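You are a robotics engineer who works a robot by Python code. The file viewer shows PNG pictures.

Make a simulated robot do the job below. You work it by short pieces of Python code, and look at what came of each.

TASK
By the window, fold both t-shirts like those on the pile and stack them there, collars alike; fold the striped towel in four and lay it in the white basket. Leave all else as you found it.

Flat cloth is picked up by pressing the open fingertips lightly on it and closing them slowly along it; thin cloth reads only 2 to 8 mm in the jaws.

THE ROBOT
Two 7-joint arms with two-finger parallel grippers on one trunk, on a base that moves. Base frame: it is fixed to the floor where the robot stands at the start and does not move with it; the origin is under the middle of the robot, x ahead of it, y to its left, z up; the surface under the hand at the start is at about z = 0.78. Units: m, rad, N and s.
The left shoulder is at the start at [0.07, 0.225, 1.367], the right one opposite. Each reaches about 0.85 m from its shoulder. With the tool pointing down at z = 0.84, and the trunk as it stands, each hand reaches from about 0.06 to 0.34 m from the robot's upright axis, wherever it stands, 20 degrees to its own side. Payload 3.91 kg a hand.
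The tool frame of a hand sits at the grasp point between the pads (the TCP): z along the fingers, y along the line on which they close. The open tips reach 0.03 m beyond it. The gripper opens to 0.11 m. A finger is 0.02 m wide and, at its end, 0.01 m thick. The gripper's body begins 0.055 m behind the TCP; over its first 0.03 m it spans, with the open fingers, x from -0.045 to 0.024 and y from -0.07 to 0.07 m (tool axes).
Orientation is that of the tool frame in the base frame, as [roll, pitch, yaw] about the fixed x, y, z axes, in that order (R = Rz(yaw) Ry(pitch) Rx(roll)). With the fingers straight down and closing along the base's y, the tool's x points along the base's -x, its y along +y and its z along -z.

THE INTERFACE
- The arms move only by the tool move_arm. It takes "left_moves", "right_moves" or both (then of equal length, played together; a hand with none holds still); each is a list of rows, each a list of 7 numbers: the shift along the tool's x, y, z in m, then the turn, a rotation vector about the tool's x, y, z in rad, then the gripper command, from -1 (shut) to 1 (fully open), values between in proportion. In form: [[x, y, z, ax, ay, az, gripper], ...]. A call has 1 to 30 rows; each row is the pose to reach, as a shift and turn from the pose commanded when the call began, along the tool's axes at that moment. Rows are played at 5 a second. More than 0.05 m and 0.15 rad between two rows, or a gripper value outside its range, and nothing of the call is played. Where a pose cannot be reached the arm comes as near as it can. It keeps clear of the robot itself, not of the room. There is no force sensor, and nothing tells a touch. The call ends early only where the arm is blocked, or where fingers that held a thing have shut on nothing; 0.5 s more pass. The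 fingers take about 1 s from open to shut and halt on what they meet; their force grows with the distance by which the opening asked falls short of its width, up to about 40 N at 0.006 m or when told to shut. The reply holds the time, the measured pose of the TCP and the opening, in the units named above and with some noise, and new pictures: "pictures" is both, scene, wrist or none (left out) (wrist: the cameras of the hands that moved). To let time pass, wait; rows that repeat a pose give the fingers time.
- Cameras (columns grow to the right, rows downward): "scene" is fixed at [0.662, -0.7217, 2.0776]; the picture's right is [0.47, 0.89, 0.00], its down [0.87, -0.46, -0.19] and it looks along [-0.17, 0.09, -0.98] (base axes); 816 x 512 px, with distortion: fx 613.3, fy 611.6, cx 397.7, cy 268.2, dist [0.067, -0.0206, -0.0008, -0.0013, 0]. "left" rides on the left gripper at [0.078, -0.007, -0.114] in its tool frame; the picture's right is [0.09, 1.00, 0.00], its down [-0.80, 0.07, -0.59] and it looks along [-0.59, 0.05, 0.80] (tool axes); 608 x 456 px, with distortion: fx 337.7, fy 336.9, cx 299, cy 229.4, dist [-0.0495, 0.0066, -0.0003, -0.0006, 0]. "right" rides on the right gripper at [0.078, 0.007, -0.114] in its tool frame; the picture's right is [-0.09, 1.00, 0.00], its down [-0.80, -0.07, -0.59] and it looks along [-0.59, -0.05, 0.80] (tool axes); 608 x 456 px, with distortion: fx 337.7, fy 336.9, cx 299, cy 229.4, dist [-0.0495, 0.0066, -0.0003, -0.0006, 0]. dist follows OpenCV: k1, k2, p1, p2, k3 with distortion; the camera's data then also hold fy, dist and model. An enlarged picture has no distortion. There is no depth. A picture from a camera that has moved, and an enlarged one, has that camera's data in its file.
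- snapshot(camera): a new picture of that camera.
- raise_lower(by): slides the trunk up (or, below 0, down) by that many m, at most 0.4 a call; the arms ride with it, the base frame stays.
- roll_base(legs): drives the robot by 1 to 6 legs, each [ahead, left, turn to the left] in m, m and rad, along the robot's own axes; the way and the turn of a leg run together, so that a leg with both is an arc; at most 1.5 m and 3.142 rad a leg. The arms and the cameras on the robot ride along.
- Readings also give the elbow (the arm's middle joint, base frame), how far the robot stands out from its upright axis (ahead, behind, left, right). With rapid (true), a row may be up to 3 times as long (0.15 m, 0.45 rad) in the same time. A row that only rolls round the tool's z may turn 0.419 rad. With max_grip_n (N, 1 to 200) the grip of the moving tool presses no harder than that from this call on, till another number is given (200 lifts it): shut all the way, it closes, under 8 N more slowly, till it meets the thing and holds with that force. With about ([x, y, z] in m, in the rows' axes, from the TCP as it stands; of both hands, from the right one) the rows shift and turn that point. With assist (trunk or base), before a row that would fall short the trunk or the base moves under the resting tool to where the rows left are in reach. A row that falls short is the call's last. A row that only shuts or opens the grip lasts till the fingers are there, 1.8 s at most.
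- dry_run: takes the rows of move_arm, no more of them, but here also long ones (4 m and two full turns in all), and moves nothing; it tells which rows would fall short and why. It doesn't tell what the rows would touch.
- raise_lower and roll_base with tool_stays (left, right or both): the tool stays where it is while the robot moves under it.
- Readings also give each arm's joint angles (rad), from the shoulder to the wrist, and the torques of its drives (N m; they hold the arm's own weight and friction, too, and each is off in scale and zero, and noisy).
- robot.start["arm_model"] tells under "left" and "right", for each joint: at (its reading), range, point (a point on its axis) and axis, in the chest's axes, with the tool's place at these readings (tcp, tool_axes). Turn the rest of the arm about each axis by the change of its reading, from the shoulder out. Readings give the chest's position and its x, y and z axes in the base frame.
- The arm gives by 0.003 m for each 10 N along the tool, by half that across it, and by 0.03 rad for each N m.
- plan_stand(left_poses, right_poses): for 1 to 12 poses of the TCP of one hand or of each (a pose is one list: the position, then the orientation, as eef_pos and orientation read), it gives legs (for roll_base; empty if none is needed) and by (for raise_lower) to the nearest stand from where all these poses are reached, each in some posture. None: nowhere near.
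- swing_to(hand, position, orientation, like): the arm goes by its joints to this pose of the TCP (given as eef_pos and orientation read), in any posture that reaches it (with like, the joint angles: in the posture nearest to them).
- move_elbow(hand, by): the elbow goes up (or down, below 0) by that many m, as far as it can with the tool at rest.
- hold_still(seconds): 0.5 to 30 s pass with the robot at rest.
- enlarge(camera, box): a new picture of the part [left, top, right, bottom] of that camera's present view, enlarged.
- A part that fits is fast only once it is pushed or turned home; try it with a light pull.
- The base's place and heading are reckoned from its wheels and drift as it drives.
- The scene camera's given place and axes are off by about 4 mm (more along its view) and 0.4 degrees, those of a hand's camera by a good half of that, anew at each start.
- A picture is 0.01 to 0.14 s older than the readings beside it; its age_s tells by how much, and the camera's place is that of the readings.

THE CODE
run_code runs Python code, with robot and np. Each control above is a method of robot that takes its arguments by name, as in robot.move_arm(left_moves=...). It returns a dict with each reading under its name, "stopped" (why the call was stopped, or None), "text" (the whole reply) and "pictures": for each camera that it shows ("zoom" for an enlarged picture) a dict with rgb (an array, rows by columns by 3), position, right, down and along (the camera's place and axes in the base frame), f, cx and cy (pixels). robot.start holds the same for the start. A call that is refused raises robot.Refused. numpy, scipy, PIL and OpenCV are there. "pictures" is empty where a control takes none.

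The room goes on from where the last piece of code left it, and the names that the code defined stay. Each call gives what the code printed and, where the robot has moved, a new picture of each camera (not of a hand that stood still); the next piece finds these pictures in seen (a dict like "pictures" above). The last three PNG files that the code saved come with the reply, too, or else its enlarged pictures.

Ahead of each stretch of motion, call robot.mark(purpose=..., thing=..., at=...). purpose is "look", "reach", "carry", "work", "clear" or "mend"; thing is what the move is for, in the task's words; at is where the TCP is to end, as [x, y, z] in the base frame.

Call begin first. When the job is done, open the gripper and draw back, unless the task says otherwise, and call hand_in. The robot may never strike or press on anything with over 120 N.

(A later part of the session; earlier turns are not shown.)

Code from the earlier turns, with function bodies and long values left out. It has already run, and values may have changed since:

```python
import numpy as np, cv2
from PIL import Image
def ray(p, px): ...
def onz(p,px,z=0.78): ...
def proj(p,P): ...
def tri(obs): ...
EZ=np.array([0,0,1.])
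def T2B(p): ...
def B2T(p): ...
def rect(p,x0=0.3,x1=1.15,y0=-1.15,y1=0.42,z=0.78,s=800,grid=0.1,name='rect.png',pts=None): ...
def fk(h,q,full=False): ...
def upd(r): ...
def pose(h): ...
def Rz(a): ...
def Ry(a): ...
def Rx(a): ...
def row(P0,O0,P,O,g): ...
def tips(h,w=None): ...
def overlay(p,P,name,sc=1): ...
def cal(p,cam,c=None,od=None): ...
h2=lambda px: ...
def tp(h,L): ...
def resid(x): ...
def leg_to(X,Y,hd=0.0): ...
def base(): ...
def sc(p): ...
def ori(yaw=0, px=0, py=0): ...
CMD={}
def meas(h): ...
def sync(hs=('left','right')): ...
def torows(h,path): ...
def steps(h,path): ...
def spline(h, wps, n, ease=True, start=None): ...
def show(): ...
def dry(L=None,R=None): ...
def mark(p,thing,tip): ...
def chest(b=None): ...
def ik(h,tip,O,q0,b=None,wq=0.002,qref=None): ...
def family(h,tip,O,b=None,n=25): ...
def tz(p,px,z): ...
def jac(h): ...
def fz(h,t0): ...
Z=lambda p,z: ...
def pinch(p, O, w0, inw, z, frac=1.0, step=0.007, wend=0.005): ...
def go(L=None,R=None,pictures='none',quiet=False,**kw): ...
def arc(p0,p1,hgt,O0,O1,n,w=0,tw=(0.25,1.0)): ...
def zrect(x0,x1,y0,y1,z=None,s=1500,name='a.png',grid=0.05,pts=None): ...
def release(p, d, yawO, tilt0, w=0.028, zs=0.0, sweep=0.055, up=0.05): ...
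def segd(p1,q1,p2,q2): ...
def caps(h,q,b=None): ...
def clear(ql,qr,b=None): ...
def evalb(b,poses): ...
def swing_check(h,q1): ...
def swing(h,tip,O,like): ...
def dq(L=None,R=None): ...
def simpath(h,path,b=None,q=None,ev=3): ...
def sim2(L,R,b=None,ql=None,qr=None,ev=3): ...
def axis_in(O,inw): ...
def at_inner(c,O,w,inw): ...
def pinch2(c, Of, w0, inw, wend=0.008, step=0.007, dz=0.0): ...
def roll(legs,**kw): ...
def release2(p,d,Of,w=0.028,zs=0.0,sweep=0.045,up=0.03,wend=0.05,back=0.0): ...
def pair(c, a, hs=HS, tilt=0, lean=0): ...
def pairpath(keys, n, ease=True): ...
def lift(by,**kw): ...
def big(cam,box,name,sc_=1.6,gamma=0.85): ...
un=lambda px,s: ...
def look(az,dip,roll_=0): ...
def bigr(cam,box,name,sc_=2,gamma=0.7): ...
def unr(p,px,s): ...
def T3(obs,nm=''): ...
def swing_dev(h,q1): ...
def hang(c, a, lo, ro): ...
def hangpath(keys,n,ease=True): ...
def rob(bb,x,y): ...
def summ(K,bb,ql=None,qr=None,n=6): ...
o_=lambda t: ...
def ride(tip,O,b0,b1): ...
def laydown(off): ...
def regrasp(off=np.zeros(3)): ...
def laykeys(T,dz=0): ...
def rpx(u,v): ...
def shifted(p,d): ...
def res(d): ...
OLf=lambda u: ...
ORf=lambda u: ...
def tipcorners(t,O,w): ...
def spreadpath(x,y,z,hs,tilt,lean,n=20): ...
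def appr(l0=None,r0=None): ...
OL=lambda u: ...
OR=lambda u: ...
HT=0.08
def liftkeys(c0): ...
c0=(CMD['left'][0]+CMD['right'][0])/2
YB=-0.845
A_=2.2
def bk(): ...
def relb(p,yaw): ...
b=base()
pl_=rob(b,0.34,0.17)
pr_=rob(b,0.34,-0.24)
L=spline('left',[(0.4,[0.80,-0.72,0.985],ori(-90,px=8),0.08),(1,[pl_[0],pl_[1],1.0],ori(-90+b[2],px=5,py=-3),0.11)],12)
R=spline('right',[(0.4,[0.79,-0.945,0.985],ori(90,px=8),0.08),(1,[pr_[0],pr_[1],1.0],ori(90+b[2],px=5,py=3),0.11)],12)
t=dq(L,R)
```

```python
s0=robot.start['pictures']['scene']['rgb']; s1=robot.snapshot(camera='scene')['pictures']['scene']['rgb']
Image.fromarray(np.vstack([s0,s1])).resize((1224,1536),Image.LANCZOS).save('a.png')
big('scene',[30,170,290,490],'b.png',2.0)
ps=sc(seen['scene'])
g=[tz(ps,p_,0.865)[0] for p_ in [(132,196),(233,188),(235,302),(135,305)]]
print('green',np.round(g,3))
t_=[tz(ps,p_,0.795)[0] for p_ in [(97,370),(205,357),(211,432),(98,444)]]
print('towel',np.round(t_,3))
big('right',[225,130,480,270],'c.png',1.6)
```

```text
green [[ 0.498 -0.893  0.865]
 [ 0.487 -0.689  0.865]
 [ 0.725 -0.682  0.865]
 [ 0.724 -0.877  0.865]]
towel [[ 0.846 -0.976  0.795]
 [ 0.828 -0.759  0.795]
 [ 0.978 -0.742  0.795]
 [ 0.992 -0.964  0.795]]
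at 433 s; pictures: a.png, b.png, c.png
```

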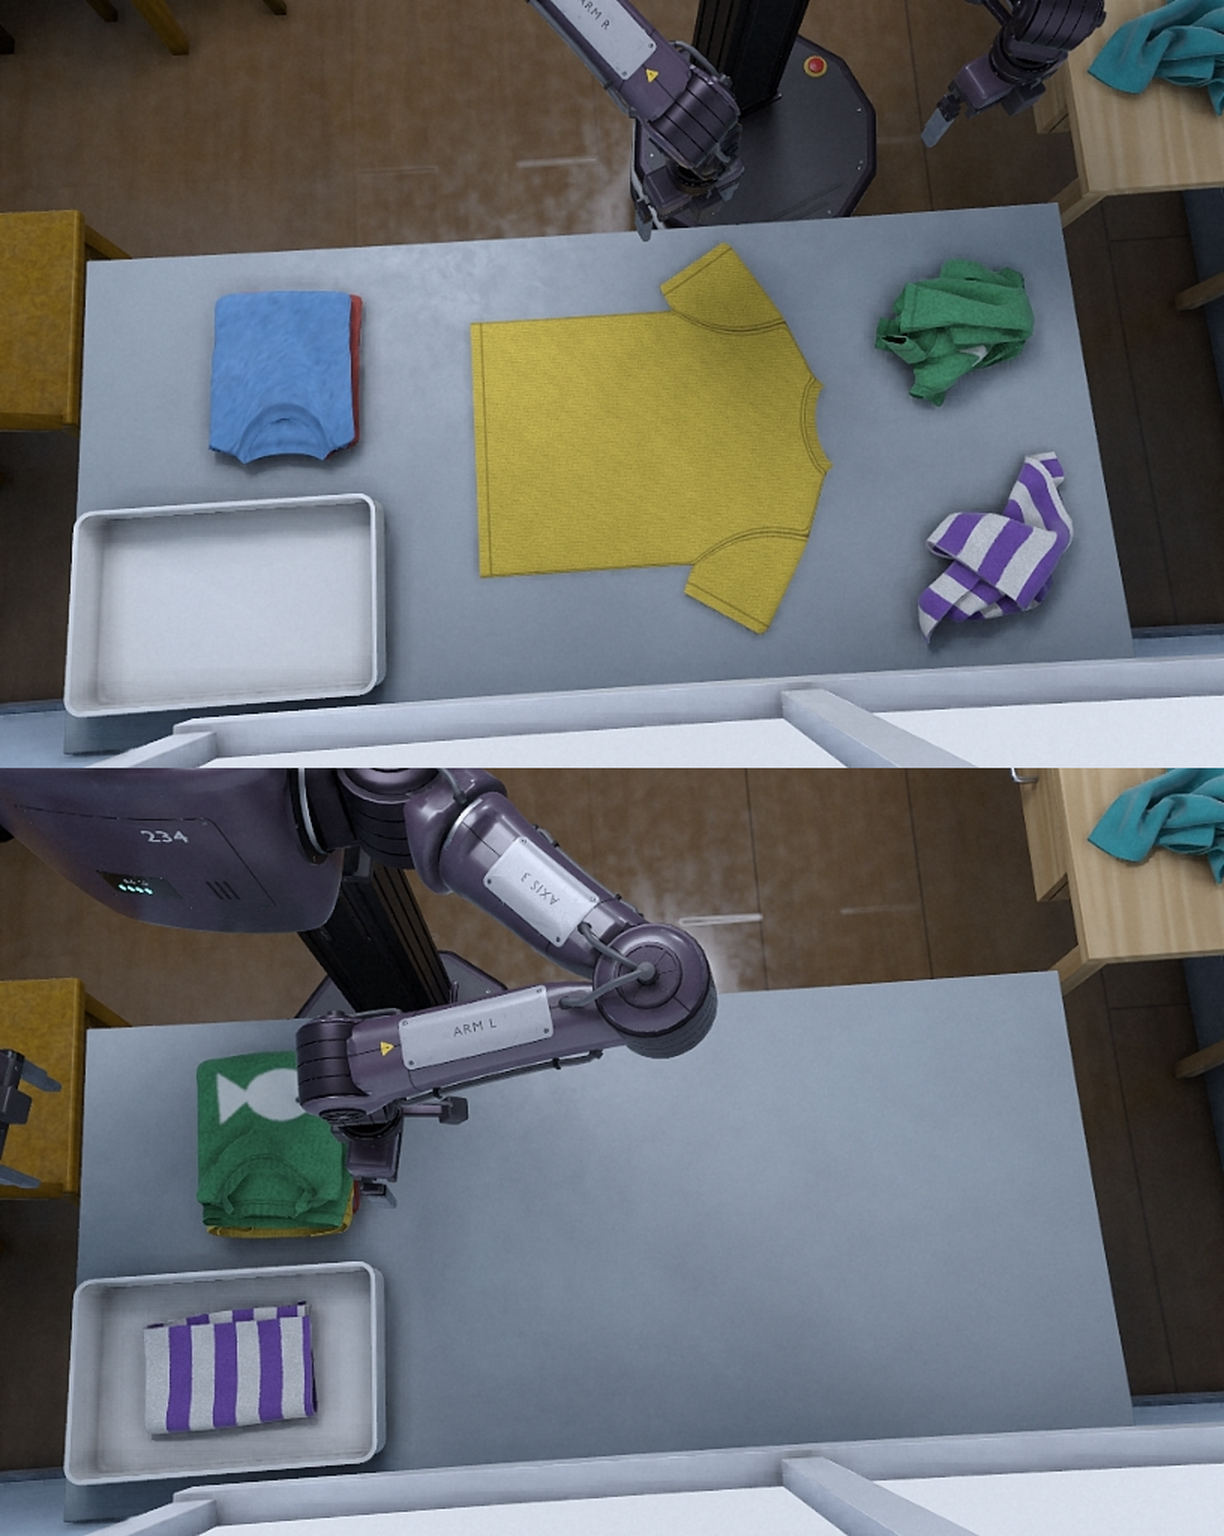

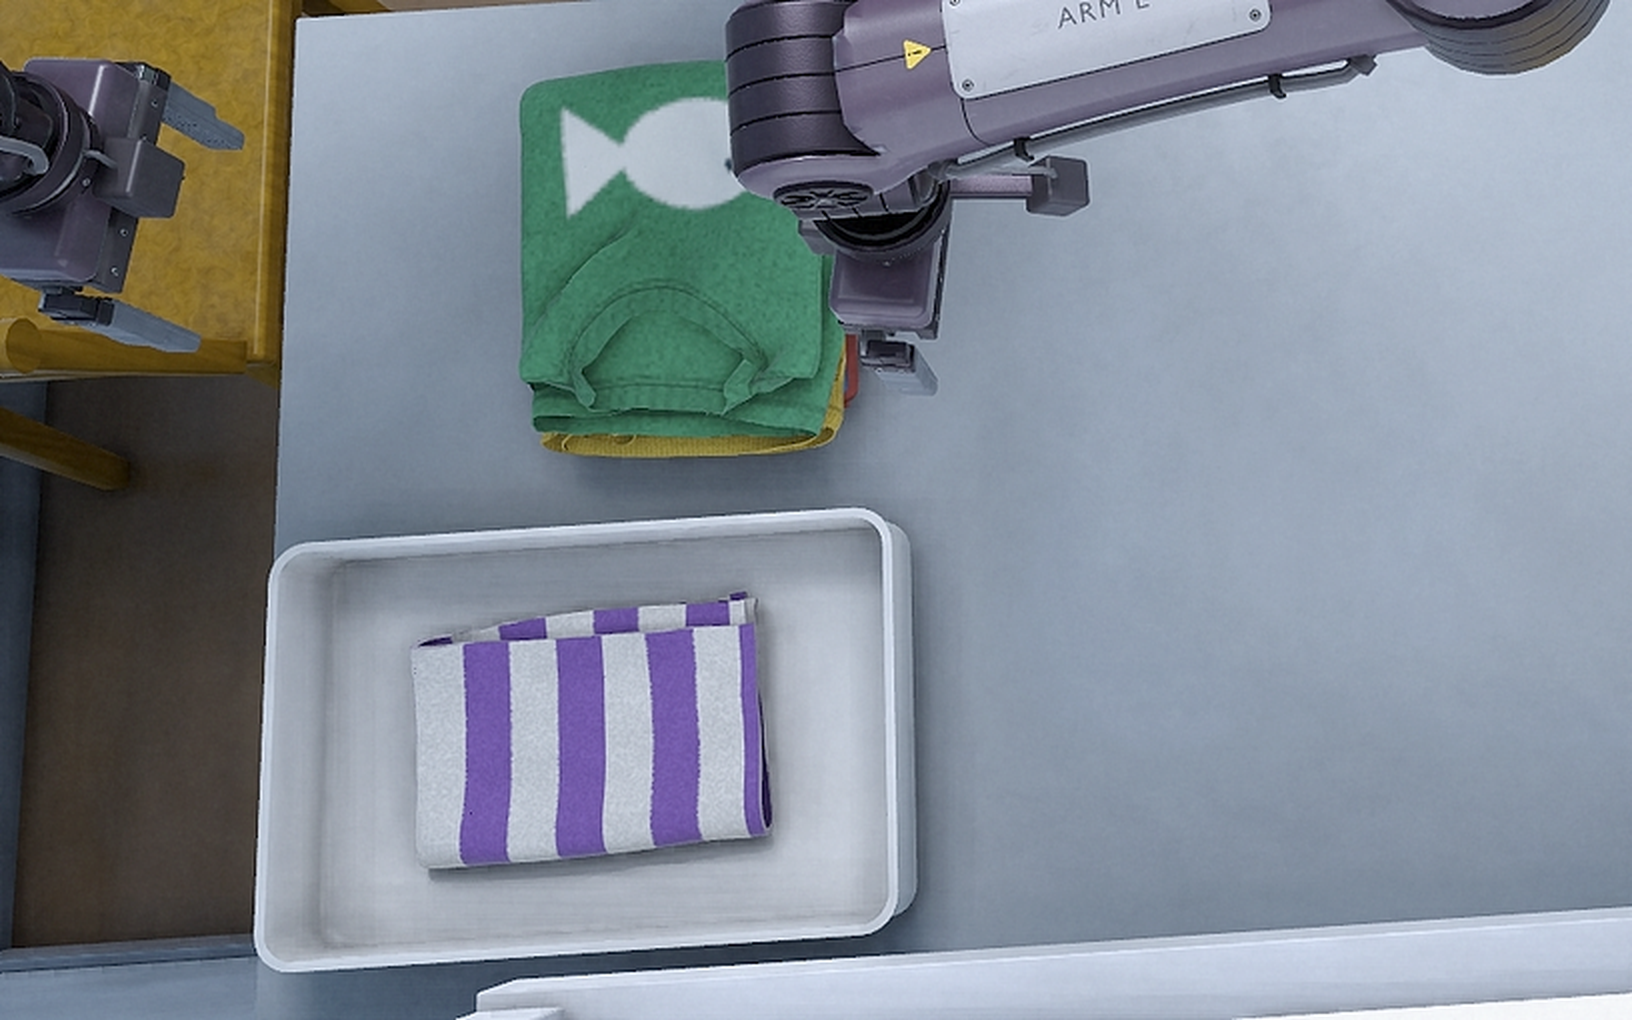

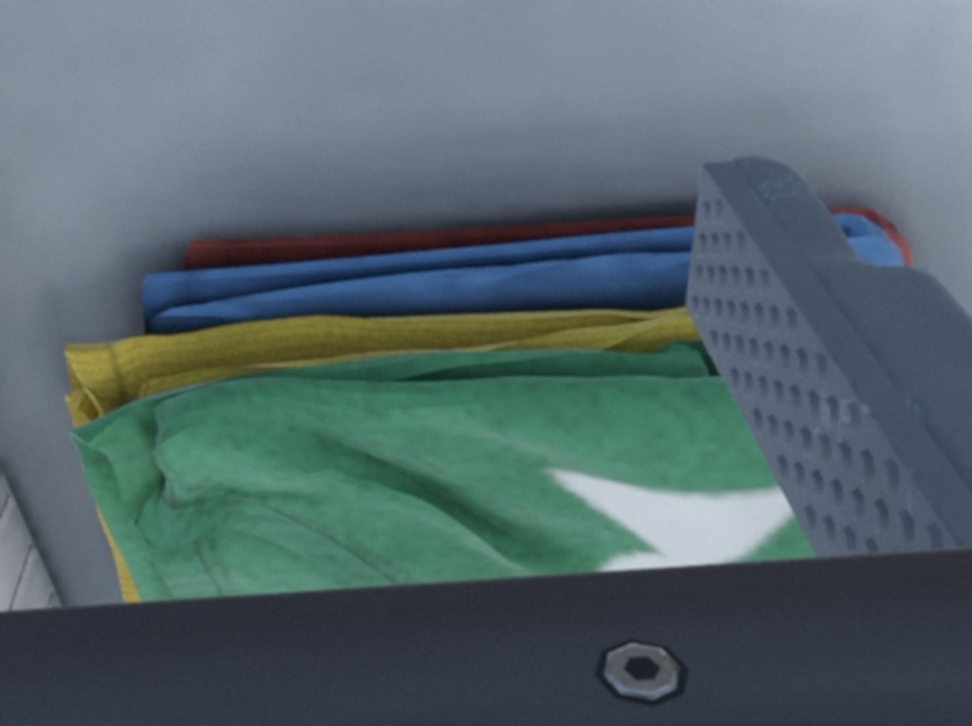

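Request:
hand_in()

```text
Handed in.
```

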